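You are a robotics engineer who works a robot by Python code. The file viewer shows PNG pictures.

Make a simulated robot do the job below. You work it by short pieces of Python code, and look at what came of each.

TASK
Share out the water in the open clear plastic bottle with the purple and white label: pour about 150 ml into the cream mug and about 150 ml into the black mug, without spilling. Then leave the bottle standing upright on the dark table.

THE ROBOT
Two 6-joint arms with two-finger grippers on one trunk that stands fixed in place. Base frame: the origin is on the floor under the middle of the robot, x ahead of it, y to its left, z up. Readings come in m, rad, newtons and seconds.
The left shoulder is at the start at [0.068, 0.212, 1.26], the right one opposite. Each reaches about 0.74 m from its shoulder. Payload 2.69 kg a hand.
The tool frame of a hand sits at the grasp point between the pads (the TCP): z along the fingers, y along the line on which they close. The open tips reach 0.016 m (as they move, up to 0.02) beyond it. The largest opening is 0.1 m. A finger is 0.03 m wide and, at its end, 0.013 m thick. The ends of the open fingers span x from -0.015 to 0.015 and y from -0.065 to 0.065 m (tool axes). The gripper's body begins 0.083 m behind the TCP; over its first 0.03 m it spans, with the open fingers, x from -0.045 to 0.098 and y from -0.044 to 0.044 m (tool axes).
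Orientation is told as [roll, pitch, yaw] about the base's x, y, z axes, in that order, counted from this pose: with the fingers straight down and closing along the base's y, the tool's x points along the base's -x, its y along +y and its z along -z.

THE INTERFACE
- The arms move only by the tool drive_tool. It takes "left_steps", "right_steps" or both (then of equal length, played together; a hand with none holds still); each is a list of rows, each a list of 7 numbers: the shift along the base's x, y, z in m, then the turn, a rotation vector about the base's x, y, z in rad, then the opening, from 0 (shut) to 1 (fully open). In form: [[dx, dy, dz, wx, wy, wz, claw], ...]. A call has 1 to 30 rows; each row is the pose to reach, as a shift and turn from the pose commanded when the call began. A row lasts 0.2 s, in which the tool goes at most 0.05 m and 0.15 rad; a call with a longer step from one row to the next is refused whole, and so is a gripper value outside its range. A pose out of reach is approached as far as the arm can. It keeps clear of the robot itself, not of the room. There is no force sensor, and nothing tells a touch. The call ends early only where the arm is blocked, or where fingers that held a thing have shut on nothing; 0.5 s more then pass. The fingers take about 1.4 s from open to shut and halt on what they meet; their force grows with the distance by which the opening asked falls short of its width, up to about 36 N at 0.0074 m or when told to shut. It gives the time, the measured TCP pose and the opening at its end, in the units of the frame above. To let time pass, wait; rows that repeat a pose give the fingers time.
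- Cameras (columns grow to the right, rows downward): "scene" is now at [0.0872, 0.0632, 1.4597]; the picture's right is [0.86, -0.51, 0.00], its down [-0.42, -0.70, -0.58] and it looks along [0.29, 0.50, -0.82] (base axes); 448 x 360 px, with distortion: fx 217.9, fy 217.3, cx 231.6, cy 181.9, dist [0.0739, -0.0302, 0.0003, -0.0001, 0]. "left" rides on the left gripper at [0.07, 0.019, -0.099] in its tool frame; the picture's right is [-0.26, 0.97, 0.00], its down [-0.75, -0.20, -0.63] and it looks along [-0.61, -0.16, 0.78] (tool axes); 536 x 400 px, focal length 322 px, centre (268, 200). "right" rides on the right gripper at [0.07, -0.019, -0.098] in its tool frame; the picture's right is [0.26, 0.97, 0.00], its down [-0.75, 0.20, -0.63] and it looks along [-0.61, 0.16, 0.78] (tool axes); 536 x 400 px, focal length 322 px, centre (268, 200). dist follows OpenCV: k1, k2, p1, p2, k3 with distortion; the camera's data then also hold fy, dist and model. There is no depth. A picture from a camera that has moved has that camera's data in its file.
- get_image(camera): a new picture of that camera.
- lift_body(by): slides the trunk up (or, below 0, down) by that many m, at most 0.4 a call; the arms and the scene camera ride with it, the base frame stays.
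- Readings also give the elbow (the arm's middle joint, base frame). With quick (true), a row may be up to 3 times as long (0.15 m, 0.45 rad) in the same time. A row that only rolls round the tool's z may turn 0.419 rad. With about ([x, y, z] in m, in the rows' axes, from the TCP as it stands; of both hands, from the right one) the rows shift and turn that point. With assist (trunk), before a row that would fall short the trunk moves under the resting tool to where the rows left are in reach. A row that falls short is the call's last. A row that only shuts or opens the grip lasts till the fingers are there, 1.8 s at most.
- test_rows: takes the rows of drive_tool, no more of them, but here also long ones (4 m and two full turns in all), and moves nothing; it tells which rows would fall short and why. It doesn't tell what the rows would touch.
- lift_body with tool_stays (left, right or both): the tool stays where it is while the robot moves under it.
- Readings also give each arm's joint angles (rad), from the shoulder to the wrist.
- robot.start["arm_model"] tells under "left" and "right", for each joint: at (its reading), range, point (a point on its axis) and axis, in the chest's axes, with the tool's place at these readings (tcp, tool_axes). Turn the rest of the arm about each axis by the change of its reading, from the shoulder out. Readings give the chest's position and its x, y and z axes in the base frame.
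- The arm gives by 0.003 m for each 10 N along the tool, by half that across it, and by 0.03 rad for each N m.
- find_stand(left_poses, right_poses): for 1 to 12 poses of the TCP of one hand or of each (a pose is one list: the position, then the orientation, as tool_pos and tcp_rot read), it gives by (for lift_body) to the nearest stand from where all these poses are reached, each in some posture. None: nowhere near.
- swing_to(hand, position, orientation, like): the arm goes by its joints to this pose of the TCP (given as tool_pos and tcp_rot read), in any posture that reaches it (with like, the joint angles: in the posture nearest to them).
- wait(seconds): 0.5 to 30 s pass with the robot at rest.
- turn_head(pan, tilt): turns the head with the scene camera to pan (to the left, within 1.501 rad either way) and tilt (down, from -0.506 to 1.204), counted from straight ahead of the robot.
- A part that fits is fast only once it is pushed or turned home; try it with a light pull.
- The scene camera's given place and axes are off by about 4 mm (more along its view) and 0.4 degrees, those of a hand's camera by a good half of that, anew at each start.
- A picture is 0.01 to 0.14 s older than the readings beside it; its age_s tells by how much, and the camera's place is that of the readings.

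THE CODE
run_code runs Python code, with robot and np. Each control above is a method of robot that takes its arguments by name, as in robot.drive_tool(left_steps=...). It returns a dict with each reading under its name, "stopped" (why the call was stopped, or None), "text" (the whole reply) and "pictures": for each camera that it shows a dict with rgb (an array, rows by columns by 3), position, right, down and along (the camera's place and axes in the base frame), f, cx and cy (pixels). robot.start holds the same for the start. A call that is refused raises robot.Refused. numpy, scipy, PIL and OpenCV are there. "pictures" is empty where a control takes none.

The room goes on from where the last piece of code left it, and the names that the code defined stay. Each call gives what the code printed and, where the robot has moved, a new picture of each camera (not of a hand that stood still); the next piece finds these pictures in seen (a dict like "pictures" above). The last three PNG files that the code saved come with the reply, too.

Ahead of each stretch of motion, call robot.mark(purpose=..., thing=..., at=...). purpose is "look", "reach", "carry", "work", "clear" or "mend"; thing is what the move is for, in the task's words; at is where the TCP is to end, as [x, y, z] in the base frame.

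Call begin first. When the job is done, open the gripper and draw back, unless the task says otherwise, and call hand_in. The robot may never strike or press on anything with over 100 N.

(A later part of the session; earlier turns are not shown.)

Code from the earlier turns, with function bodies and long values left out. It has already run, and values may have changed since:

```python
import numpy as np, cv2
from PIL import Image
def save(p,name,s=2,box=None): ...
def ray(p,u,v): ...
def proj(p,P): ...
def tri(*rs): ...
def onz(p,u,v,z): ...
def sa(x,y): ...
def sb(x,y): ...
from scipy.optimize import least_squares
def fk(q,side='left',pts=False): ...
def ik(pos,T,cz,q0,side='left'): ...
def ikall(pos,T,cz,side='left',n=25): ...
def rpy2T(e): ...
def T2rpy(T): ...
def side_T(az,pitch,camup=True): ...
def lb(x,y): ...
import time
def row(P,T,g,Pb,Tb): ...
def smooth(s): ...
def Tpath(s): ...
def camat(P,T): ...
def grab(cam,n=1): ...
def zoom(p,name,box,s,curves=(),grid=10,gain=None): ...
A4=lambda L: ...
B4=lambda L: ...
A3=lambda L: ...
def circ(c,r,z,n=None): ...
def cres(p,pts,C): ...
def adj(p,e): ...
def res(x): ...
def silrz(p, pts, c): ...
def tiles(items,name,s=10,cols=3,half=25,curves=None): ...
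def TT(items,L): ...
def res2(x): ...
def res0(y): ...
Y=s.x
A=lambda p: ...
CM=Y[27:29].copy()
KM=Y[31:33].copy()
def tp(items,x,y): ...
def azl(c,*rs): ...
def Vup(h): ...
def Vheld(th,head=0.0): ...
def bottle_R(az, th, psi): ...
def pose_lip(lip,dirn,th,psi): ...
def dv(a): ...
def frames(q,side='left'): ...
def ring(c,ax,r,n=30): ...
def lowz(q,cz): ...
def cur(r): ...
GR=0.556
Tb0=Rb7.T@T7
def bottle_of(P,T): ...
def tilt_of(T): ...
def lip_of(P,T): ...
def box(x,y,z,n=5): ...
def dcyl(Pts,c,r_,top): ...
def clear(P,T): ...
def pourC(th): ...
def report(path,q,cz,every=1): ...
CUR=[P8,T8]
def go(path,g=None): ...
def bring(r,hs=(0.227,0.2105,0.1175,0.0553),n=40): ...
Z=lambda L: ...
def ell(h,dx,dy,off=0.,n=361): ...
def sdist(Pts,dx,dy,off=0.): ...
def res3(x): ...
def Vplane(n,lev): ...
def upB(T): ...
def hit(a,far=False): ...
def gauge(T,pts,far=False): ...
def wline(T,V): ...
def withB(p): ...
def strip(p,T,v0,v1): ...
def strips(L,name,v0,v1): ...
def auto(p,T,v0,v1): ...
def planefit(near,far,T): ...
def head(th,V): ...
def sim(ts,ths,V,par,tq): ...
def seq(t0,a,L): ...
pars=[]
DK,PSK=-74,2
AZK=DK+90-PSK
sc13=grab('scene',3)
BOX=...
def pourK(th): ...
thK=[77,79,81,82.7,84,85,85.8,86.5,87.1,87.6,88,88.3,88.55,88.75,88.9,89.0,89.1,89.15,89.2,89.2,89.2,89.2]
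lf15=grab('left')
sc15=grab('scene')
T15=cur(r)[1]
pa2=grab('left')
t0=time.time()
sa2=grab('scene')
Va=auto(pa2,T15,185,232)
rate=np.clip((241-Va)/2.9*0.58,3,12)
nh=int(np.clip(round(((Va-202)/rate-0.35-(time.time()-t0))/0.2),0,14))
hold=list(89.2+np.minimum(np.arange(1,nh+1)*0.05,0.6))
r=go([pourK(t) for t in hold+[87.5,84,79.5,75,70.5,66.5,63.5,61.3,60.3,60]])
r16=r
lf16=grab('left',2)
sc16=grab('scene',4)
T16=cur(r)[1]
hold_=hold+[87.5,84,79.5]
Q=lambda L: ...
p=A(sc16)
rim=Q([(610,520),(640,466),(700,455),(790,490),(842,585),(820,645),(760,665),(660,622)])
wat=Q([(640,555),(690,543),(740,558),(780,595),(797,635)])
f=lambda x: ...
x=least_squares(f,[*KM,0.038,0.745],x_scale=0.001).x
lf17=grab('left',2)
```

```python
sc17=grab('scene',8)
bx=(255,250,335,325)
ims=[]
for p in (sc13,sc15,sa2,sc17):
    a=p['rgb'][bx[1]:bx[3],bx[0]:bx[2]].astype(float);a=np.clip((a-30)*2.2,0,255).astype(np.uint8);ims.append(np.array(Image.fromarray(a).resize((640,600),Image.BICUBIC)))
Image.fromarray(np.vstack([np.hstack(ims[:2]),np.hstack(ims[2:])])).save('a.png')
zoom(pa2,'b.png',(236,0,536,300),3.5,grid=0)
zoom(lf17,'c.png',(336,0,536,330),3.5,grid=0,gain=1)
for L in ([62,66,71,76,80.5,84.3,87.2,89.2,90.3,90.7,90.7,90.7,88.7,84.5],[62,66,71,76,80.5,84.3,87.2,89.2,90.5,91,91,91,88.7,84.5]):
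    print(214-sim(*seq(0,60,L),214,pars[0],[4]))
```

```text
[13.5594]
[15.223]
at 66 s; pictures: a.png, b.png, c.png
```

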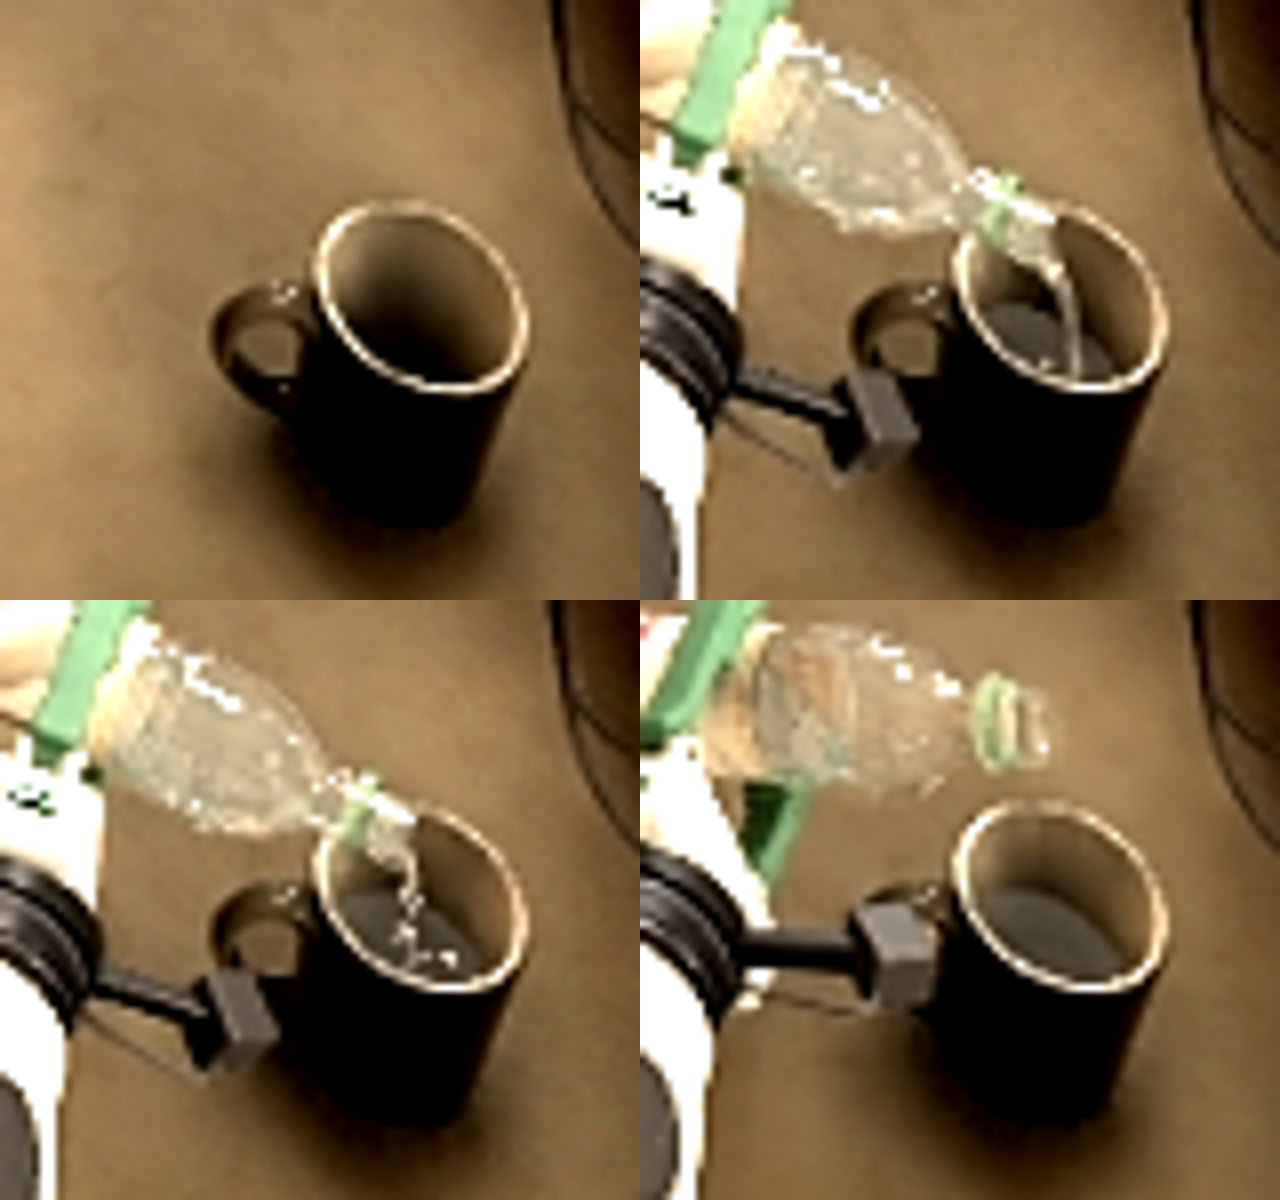

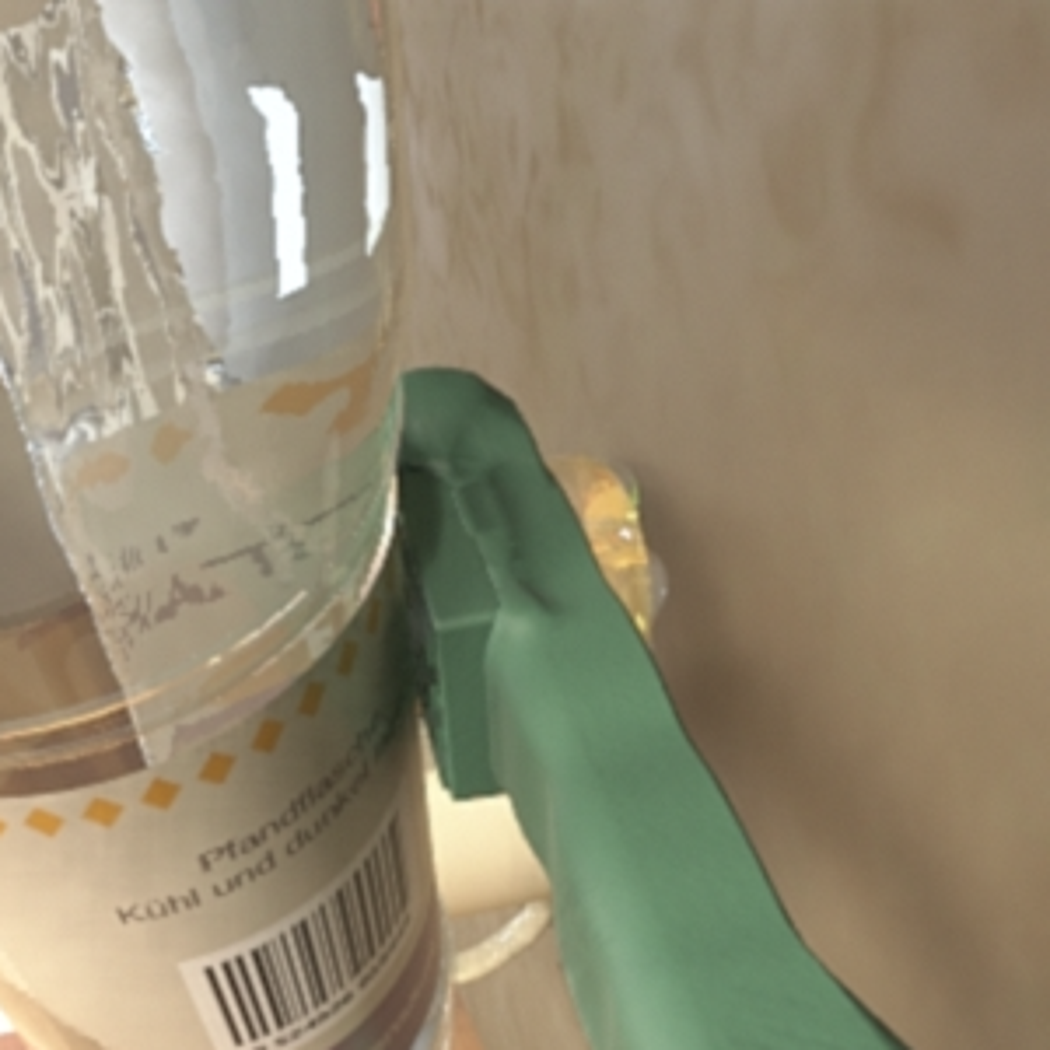

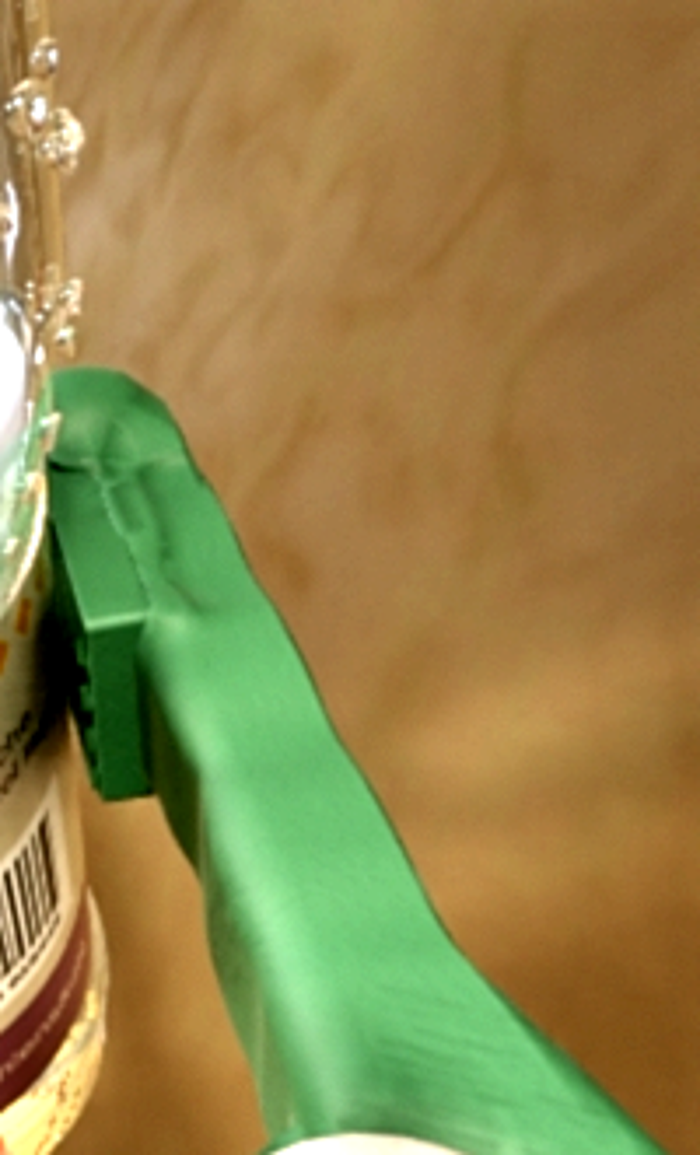

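```python
topK=[pourK(t) for t in [62,66,71,76,80.5,84.3,87.2,89.2,90.3,90.7,90.7,90.7,88.7,84.5,79,73]]
Pa_,Ta_=topK[-1];Pd=np.array([0.495,0.41,0.804]);AZD=24
upK=[]
for s in np.linspace(0,1,15)[1:]:
    k=1.15*s+0.7*s*s-0.85*s**3
    upK.append((Pa_+(Pd-Pa_)*smooth(s)+[0,0,0.012*np.sin(np.pi*s)**2],bottle_R(AZK+(AZD-AZK)*smooth(s),73*(1-k),PSK)@Tb0))
report(topK+upK,np.array(r16['left_joint angles']),1.199,2)
t=robot.test_rows(left_steps=[row(P,T,GR,*CUR) for P,T in topK+upK])['text'];print(t)
mc=np.min([clear(P,T) for P,T in topK+upK],0);print(mc)
if t.startswith('every') and mc[0]>0.005 and mc[2]>0.009:
    robot.mark(purpose="work",thing="top the black mug up to 150 ml and right the bottle",at=[float(x) for x in Pd])
    r=go(topK+upK);r18=r;print(r['left_tool_pos'],upB(cur(r)[1]))
    lf18=grab('left',3);sc18=grab('scene',4)
    zoom(withB(lf18),'a.png',(0,0,536,400),2.2,[wline(cur(r)[1],203)[::3]],grid=0)
    zoom(sc18,'b.png',BOX,9,grid=0)
```

```text
62.0 [0.521 0.367 0.819] [ 0.04  0.27  0.    1.09 -2.04 -0.42 -1.82] 0.0 [0.761 0.858] [0.05  0.219 0.019 0.115]
71.0 [0.519 0.373 0.815] [ 0.05  0.28  0.    1.05 -2.11 -0.46 -1.89] 0.0 [0.757 0.86 ] [0.056 0.21  0.021 0.109]
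80.5 [0.519 0.374 0.814] [ 0.06  0.28  0.    1.02 -2.15 -0.5  -2.  ] 0.0 [0.753 0.86 ] [0.062 0.207 0.013 0.107]
87.2 [0.519 0.373 0.822] [ 0.06  0.28  0.    1.04 -2.15 -0.51 -2.14] 0.0 [0.756 0.859] [0.07  0.208 0.013 0.106]
90.3 [0.519 0.373 0.827] [ 0.06  0.27  0.    1.06 -2.13 -0.51 -2.21] 0.0 [0.758 0.859] [0.076 0.209 0.014 0.106]
90.7 [0.519 0.373 0.828] [ 0.06  0.27  0.    1.06 -2.13 -0.51 -2.22] 0.0 [0.758 0.859] [0.077 0.209 0.014 0.106]
88.7 [0.519 0.373 0.824] [ 0.06  0.27  0.    1.05 -2.14 -0.51 -2.17] 0.0 [0.757 0.859] [0.073 0.209 0.013 0.106]
79.0 [0.519 0.374 0.814] [ 0.06  0.28  0.    1.02 -2.15 -0.49 -1.98] 0.0 [0.754 0.86 ] [0.061 0.207 0.015 0.106]
66.8 [0.518 0.374 0.815] [ 0.05  0.29  0.    1.06 -2.09 -0.44 -1.83] 0.0 [0.758 0.86 ] [0.052 0.21  0.026 0.109]
53.3 [0.516 0.378 0.818] [ 0.03  0.29  0.    1.11 -1.99 -0.39 -1.69] 0.0 [0.764 0.86 ] [0.04  0.214 0.026 0.114]
39.3 [0.512 0.384 0.821] [ 0.01  0.31  0.    1.15 -1.9  -0.36 -1.53] 0.0 [0.769 0.86 ] [0.032 0.22  0.033 0.119]
26.0 [0.507 0.392 0.821] [-0.01  0.33  0.    1.17 -1.85 -0.34 -1.32] 0.0 [0.771 0.861] [0.025 0.226 0.042 0.125]
14.4 [0.502 0.399 0.817] [-0.02  0.35  0.    1.16 -1.88 -0.33 -1.06] 0.0 [0.77  0.863] [0.018 0.23  0.048 0.13 ]
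5.6 [0.498 0.406 0.81 ] [-0.02  0.37  0.    1.13 -1.95 -0.34 -0.81] 0.0 [0.767 0.865] [0.012 0.226 0.052 0.13 ]
0.7 [0.495 0.409 0.805] [-0.02  0.38  0.    1.11 -2.01 -0.35 -0.66] 0.0 [0.764 0.866] [0.009 0.223 0.054 0.129]
nan [0.495 0.41  0.804] [-0.02  0.38  0.    1.1  -2.01 -0.35 -0.64] 0.0 [0.764 0.866] [0.008 0.222 0.055 0.129]
every row is in reach
[0.0081 0.2068 0.0114 0.1062]
t 72.7 stop None err [-0.0009  0.0007  0.0033] tilt 0.13 cmd nan lip [0.5074 0.4092 0.9384] gap 0.058 cz 1.1991
[0.4941, 0.4107, 0.8073] [-0.002   0.0012  1.    ]
at 73 s; pictures: scene, left, a.png, b.png
```

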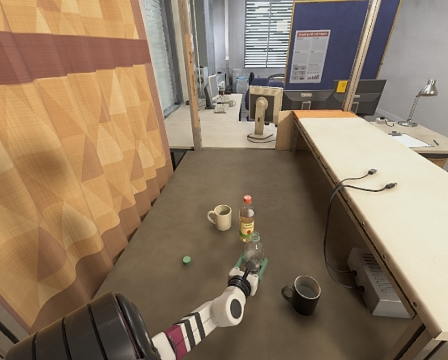

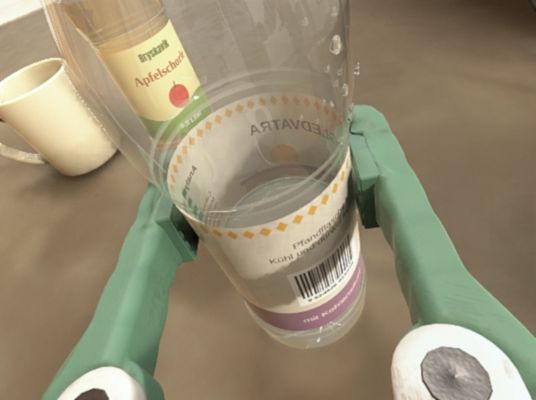

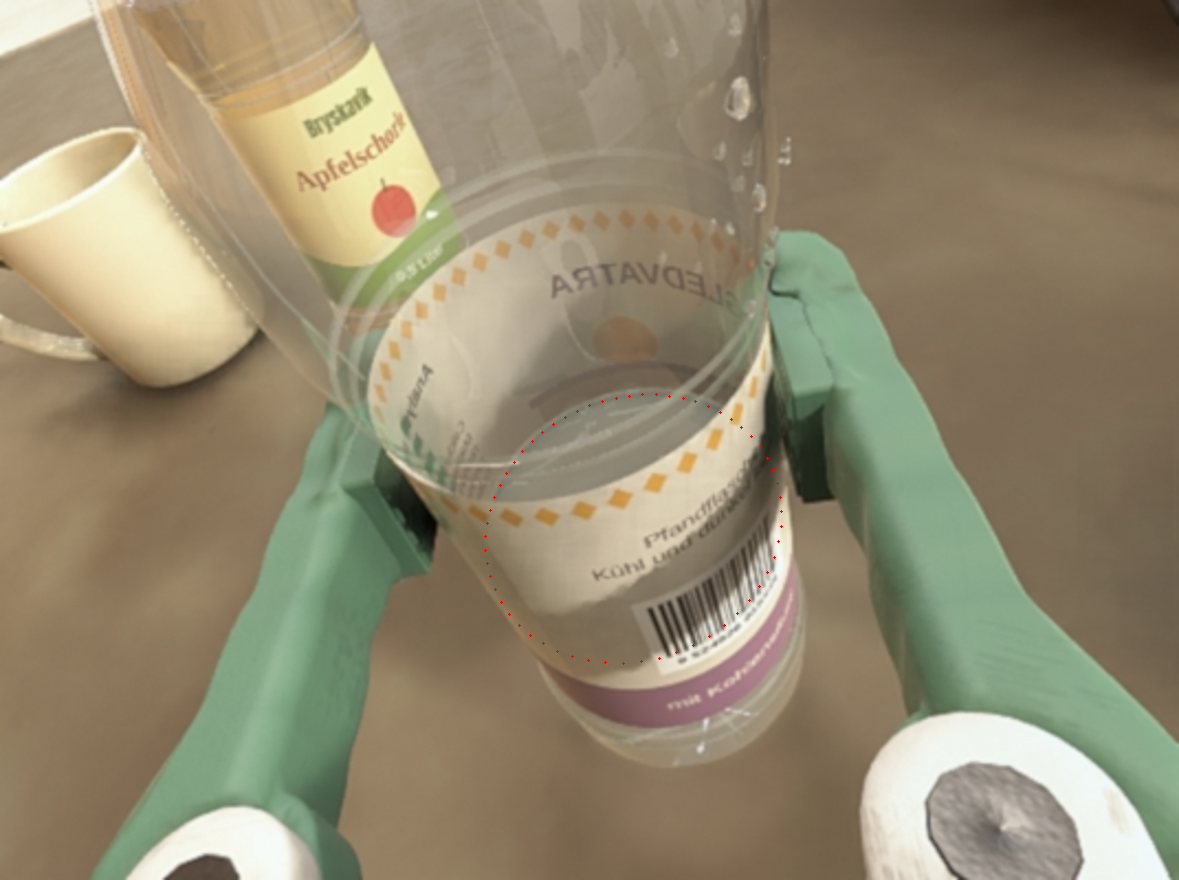

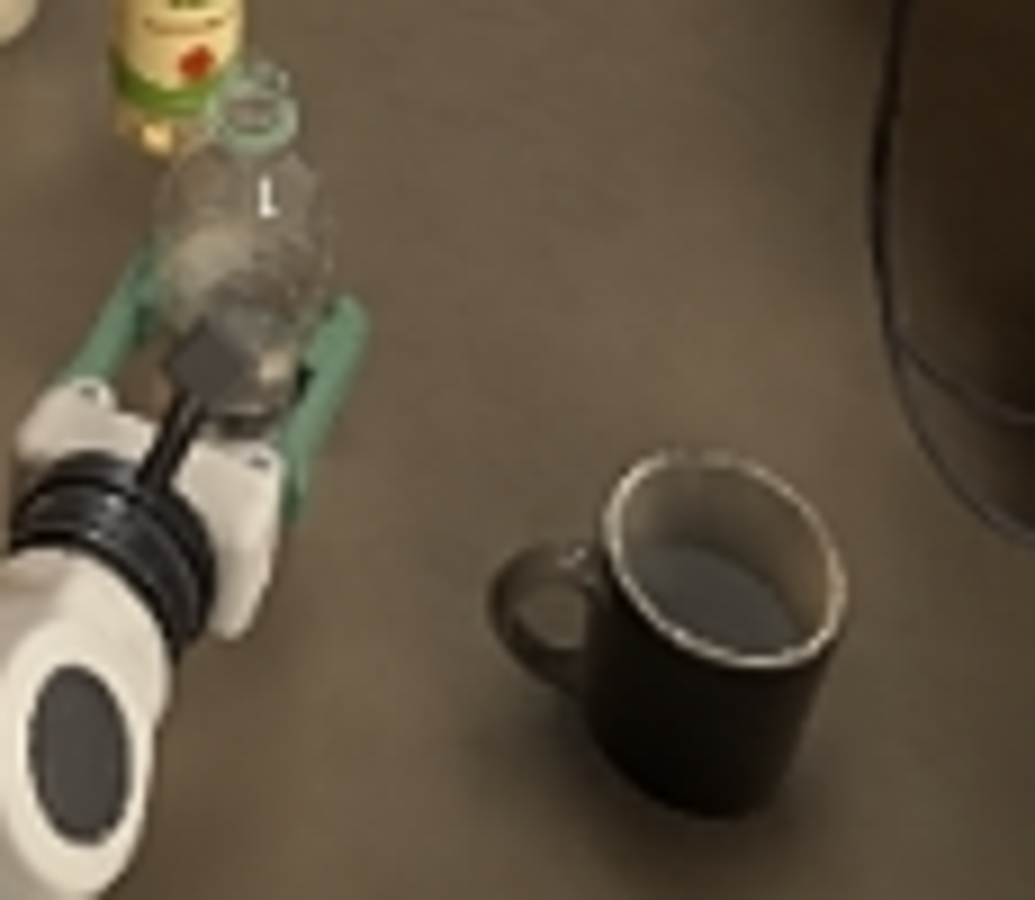

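```python
zoom(withB(lf18),'a.png',(210,150,350,240),8,[wline(cur(r18)[1],v)[::4] for v in (196,206,216)],grid=0,gain=1)
robot.mark(purpose="carry",thing="the open bottle, to stand upright on the dark table",at=[0.494,0.411,0.795])
Td=CUR[1]
r=go([(Pd-[0,0,dz],Td) for dz in (0.003,0.007,0.010,0.012,0.0135)]);print(r['left_tool_pos'],upB(cur(r)[1]),r['chest axes'])
lf19=grab('left',3)
zoom(lf19,'b.png',(0,0,536,400),2.2,grid=0)
```

```text
t 74.0 stop None err [-0.0011 -0.0012  0.0048] tilt 0.12 cmd nan lip [0.4854 0.4014 0.9264] gap 0.058 cz 1.1981
[0.4939, 0.4088, 0.7953] [0.002  0.0005 1.    ] [[1.0, 0.0, 0.0003], [0.0, 1.0, 0.0005], [-0.0003, -0.0005, 1.0]]
at 74 s; pictures: scene, left, a.png, b.png
```

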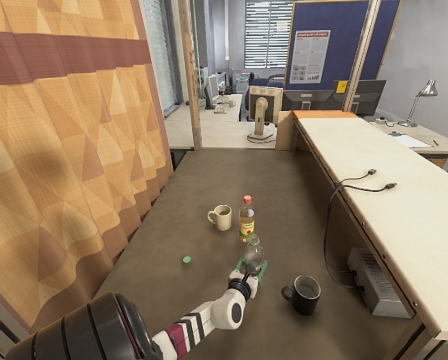

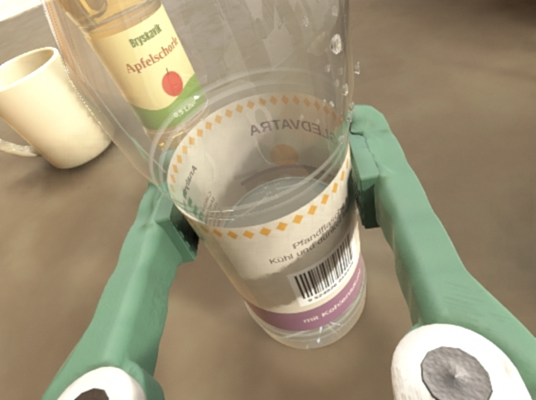

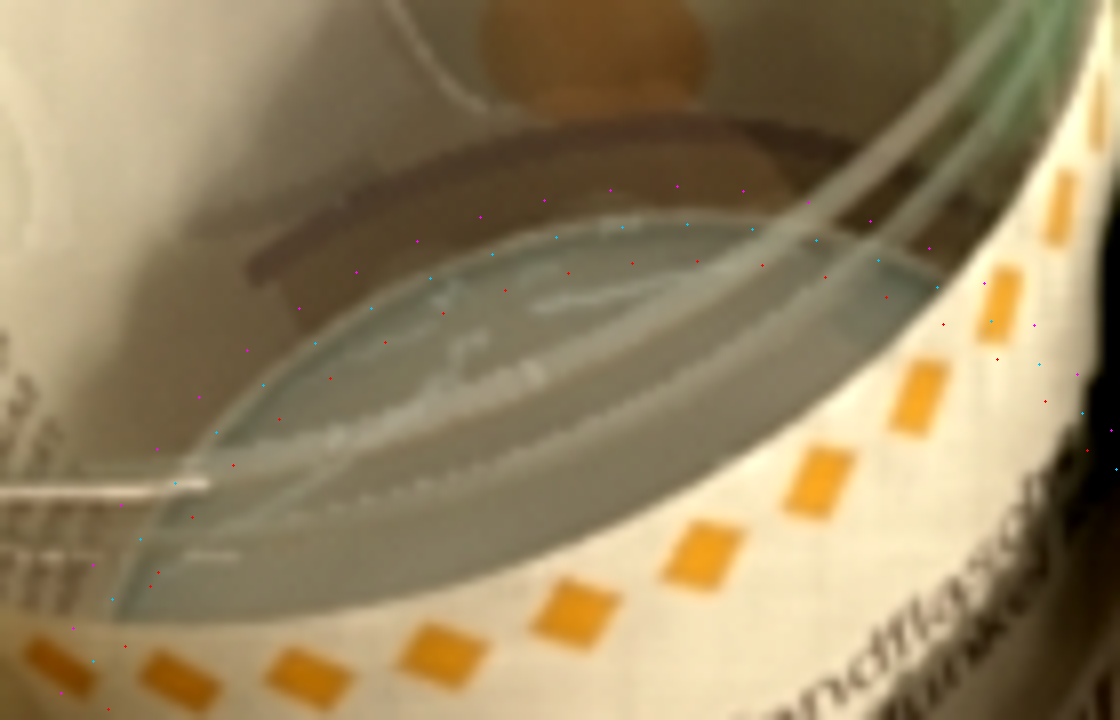

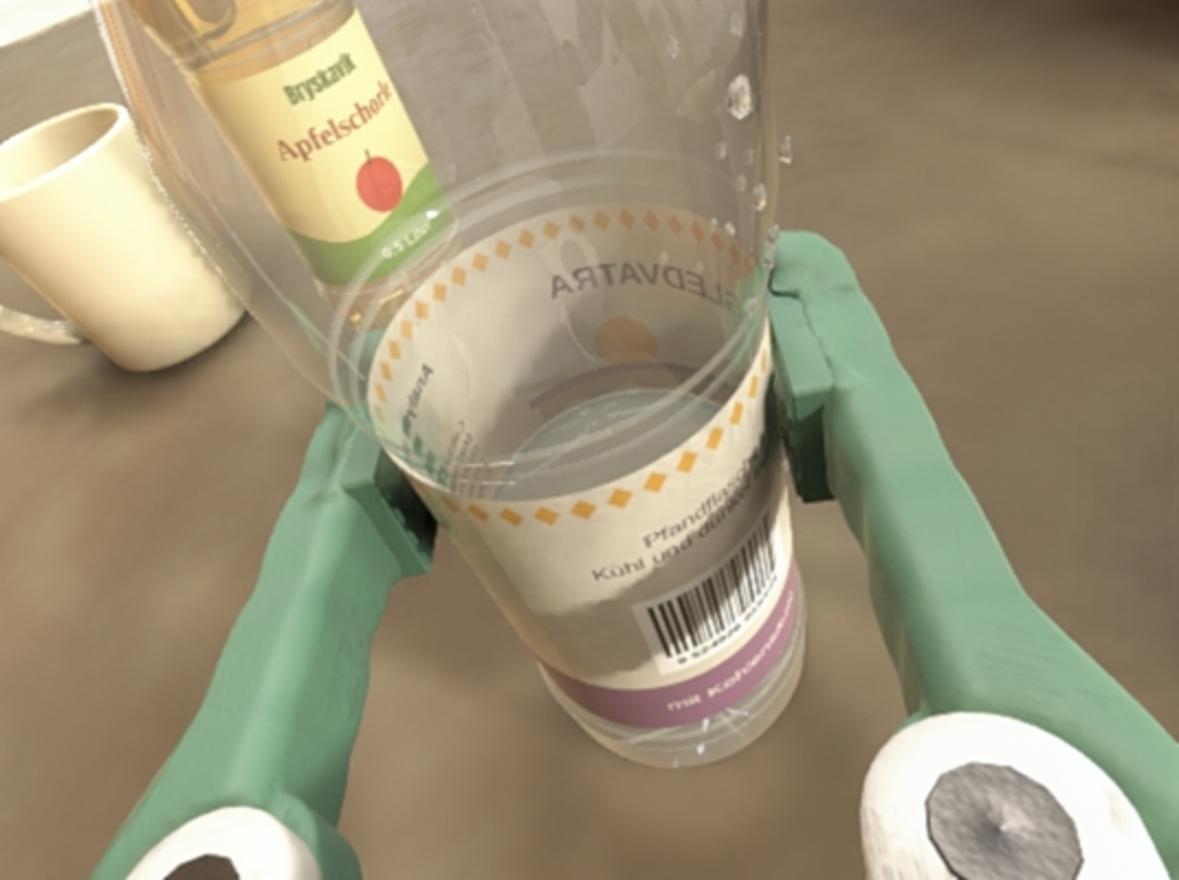

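```python
Pc,Tc=CUR;f=np.r_[dv(AZD),0]
back=[(Pc-f*0.115*smooth(s)+[0,0,0.06*smooth(s)**1.5],Tc) for s in np.linspace(0,1,9)[1:]]
q=np.array(r['left_joint angles'])
for P,T in back: q,e=ik(P,T,1.199,q);print(q.round(2),round(e,4),np.round(lowz(q,1.199),3))
t=robot.test_rows(left_steps=[row(P,T,1,*CUR) for P,T in back])['text'];print(t)
if t.startswith('every'):
    robot.mark(purpose="clear",thing="the open bottle",at=[float(x) for x in back[-1][0]])
    r=go([(Pc,Tc)],1.0)
    if r['left_finger_gap']>0.09: r=go(back,1.0)
    lf20=grab('left',3);sc20=grab('scene',6)
    zoom(lf20,'a.png',(0,0,536,400),2.2,grid=0)
    zoom(A(sc20),'b.png',(160,180,340,330),6,[circ(CM,0.038,0.7925,14),circ(KM,0.038,0.7947,14),Y[None,36:39],Y[None,39:42]],grid=0)
```

```text
[-0.02  0.37  0.    1.06 -2.11 -0.37 -0.53] 0.0 [0.757 0.866]
[-0.06  0.36  0.    1.13 -2.07 -0.37 -0.59] 0.0 [0.756 0.864]
[-0.13  0.34  0.    1.22 -2.   -0.37 -0.68] 0.0 [0.759 0.862]
[-0.21  0.31  0.    1.34 -1.92 -0.36 -0.8 ] 0.0 [0.764 0.861]
[-0.28  0.28  0.    1.46 -1.84 -0.35 -0.91] 0.0 [0.773 0.862]
[-0.35  0.25  0.    1.56 -1.77 -0.34 -1.02] 0.0 [0.782 0.864]
[-0.39  0.23  0.    1.63 -1.72 -0.33 -1.1 ] 0.0 [0.791 0.866]
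[-0.41  0.22  0.    1.66 -1.7  -0.33 -1.13] 0.0 [0.794 0.867]
every row is in reach
t 75.1 stop None err [-0.0016 -0.0015  0.0036] tilt 0.13 cmd nan lip [0.4866 0.3992 0.9252] gap 0.0995 cz 1.1984
t 77.3 stop None err [-0.0024 -0.0013  0.0032] tilt 0.12 cmd nan lip [0.3795 0.3538 0.9848] gap 0.0995 cz 1.1984
at 77 s; pictures: scene, left, a.png, b.png
```

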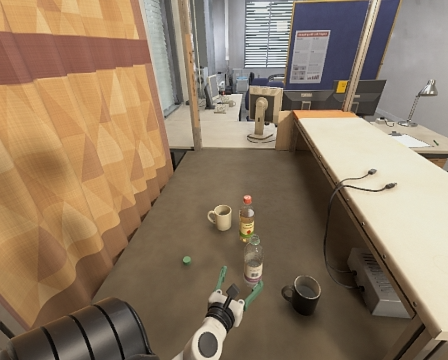

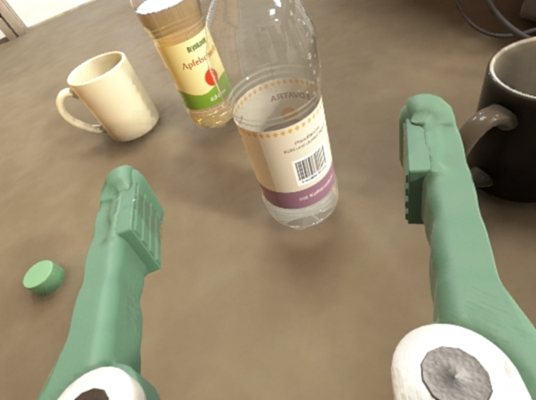

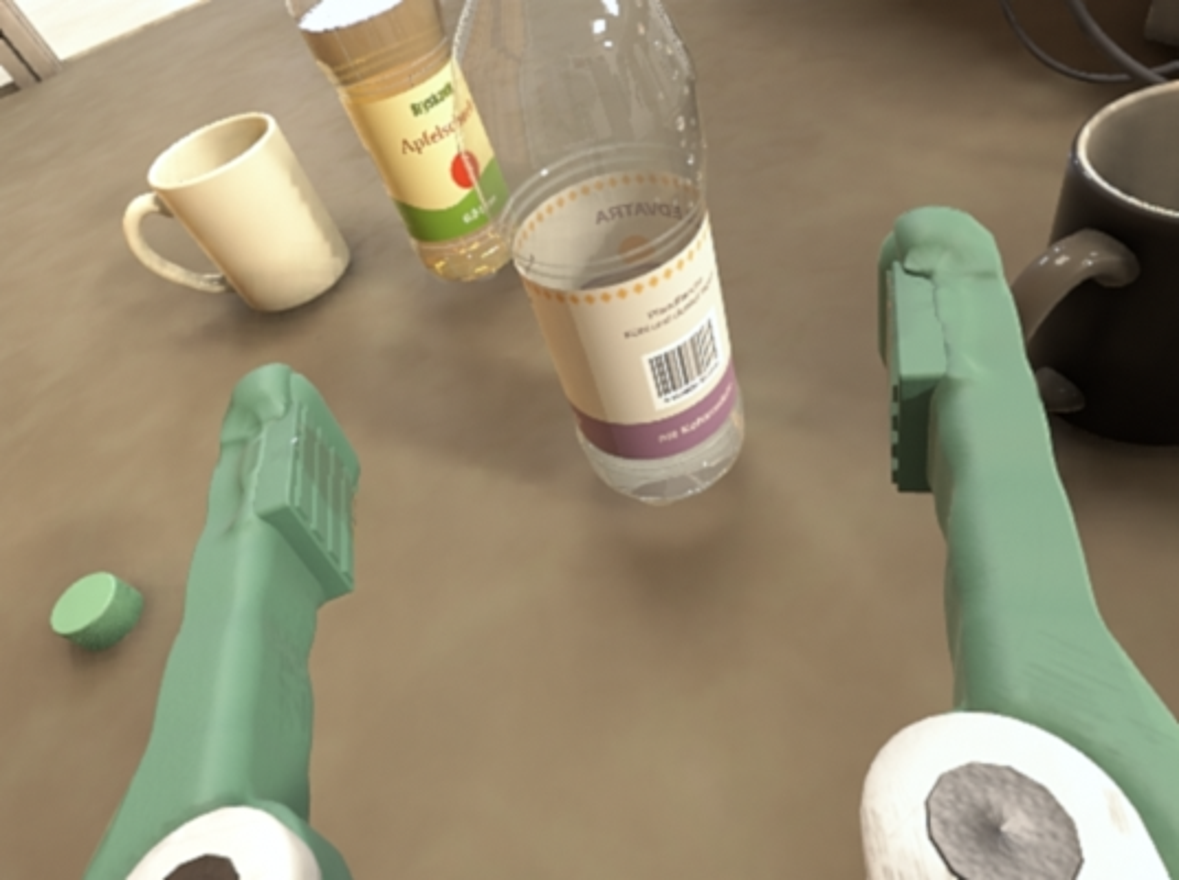

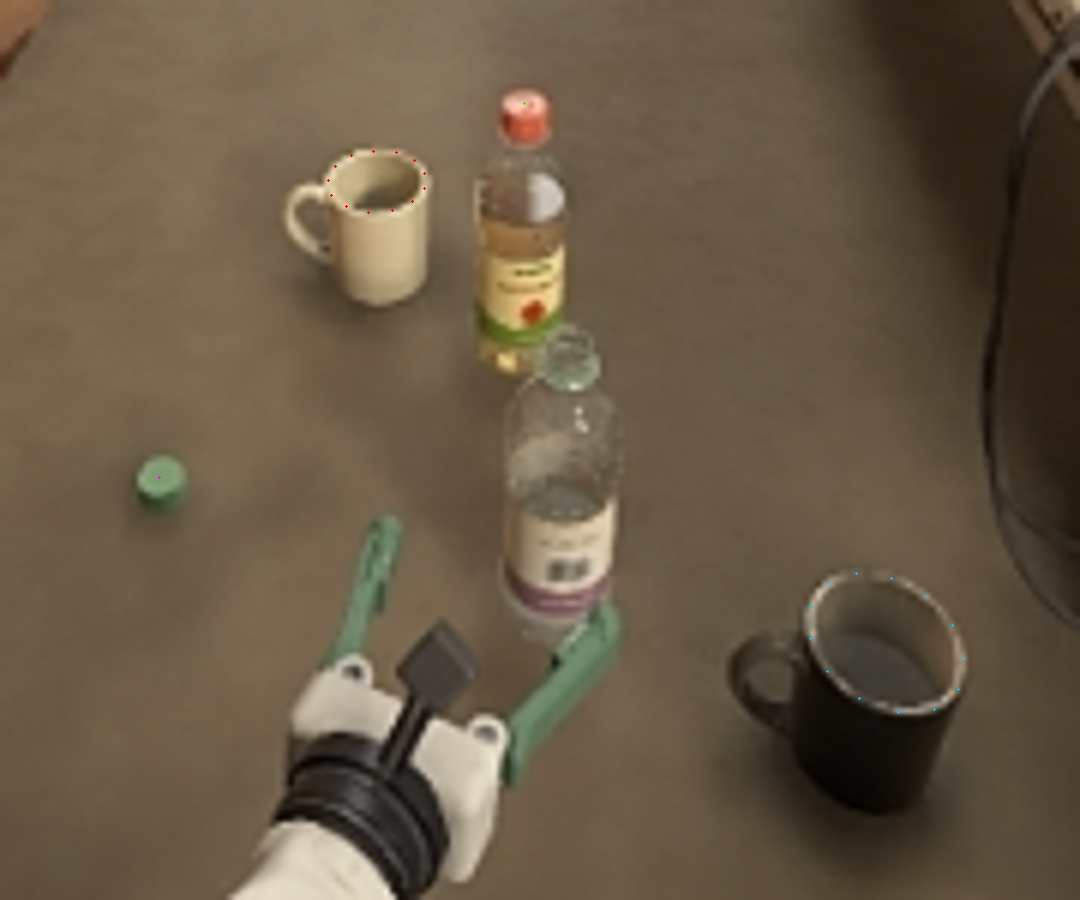

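Request:
hand_in()

```text
Handed in.
```

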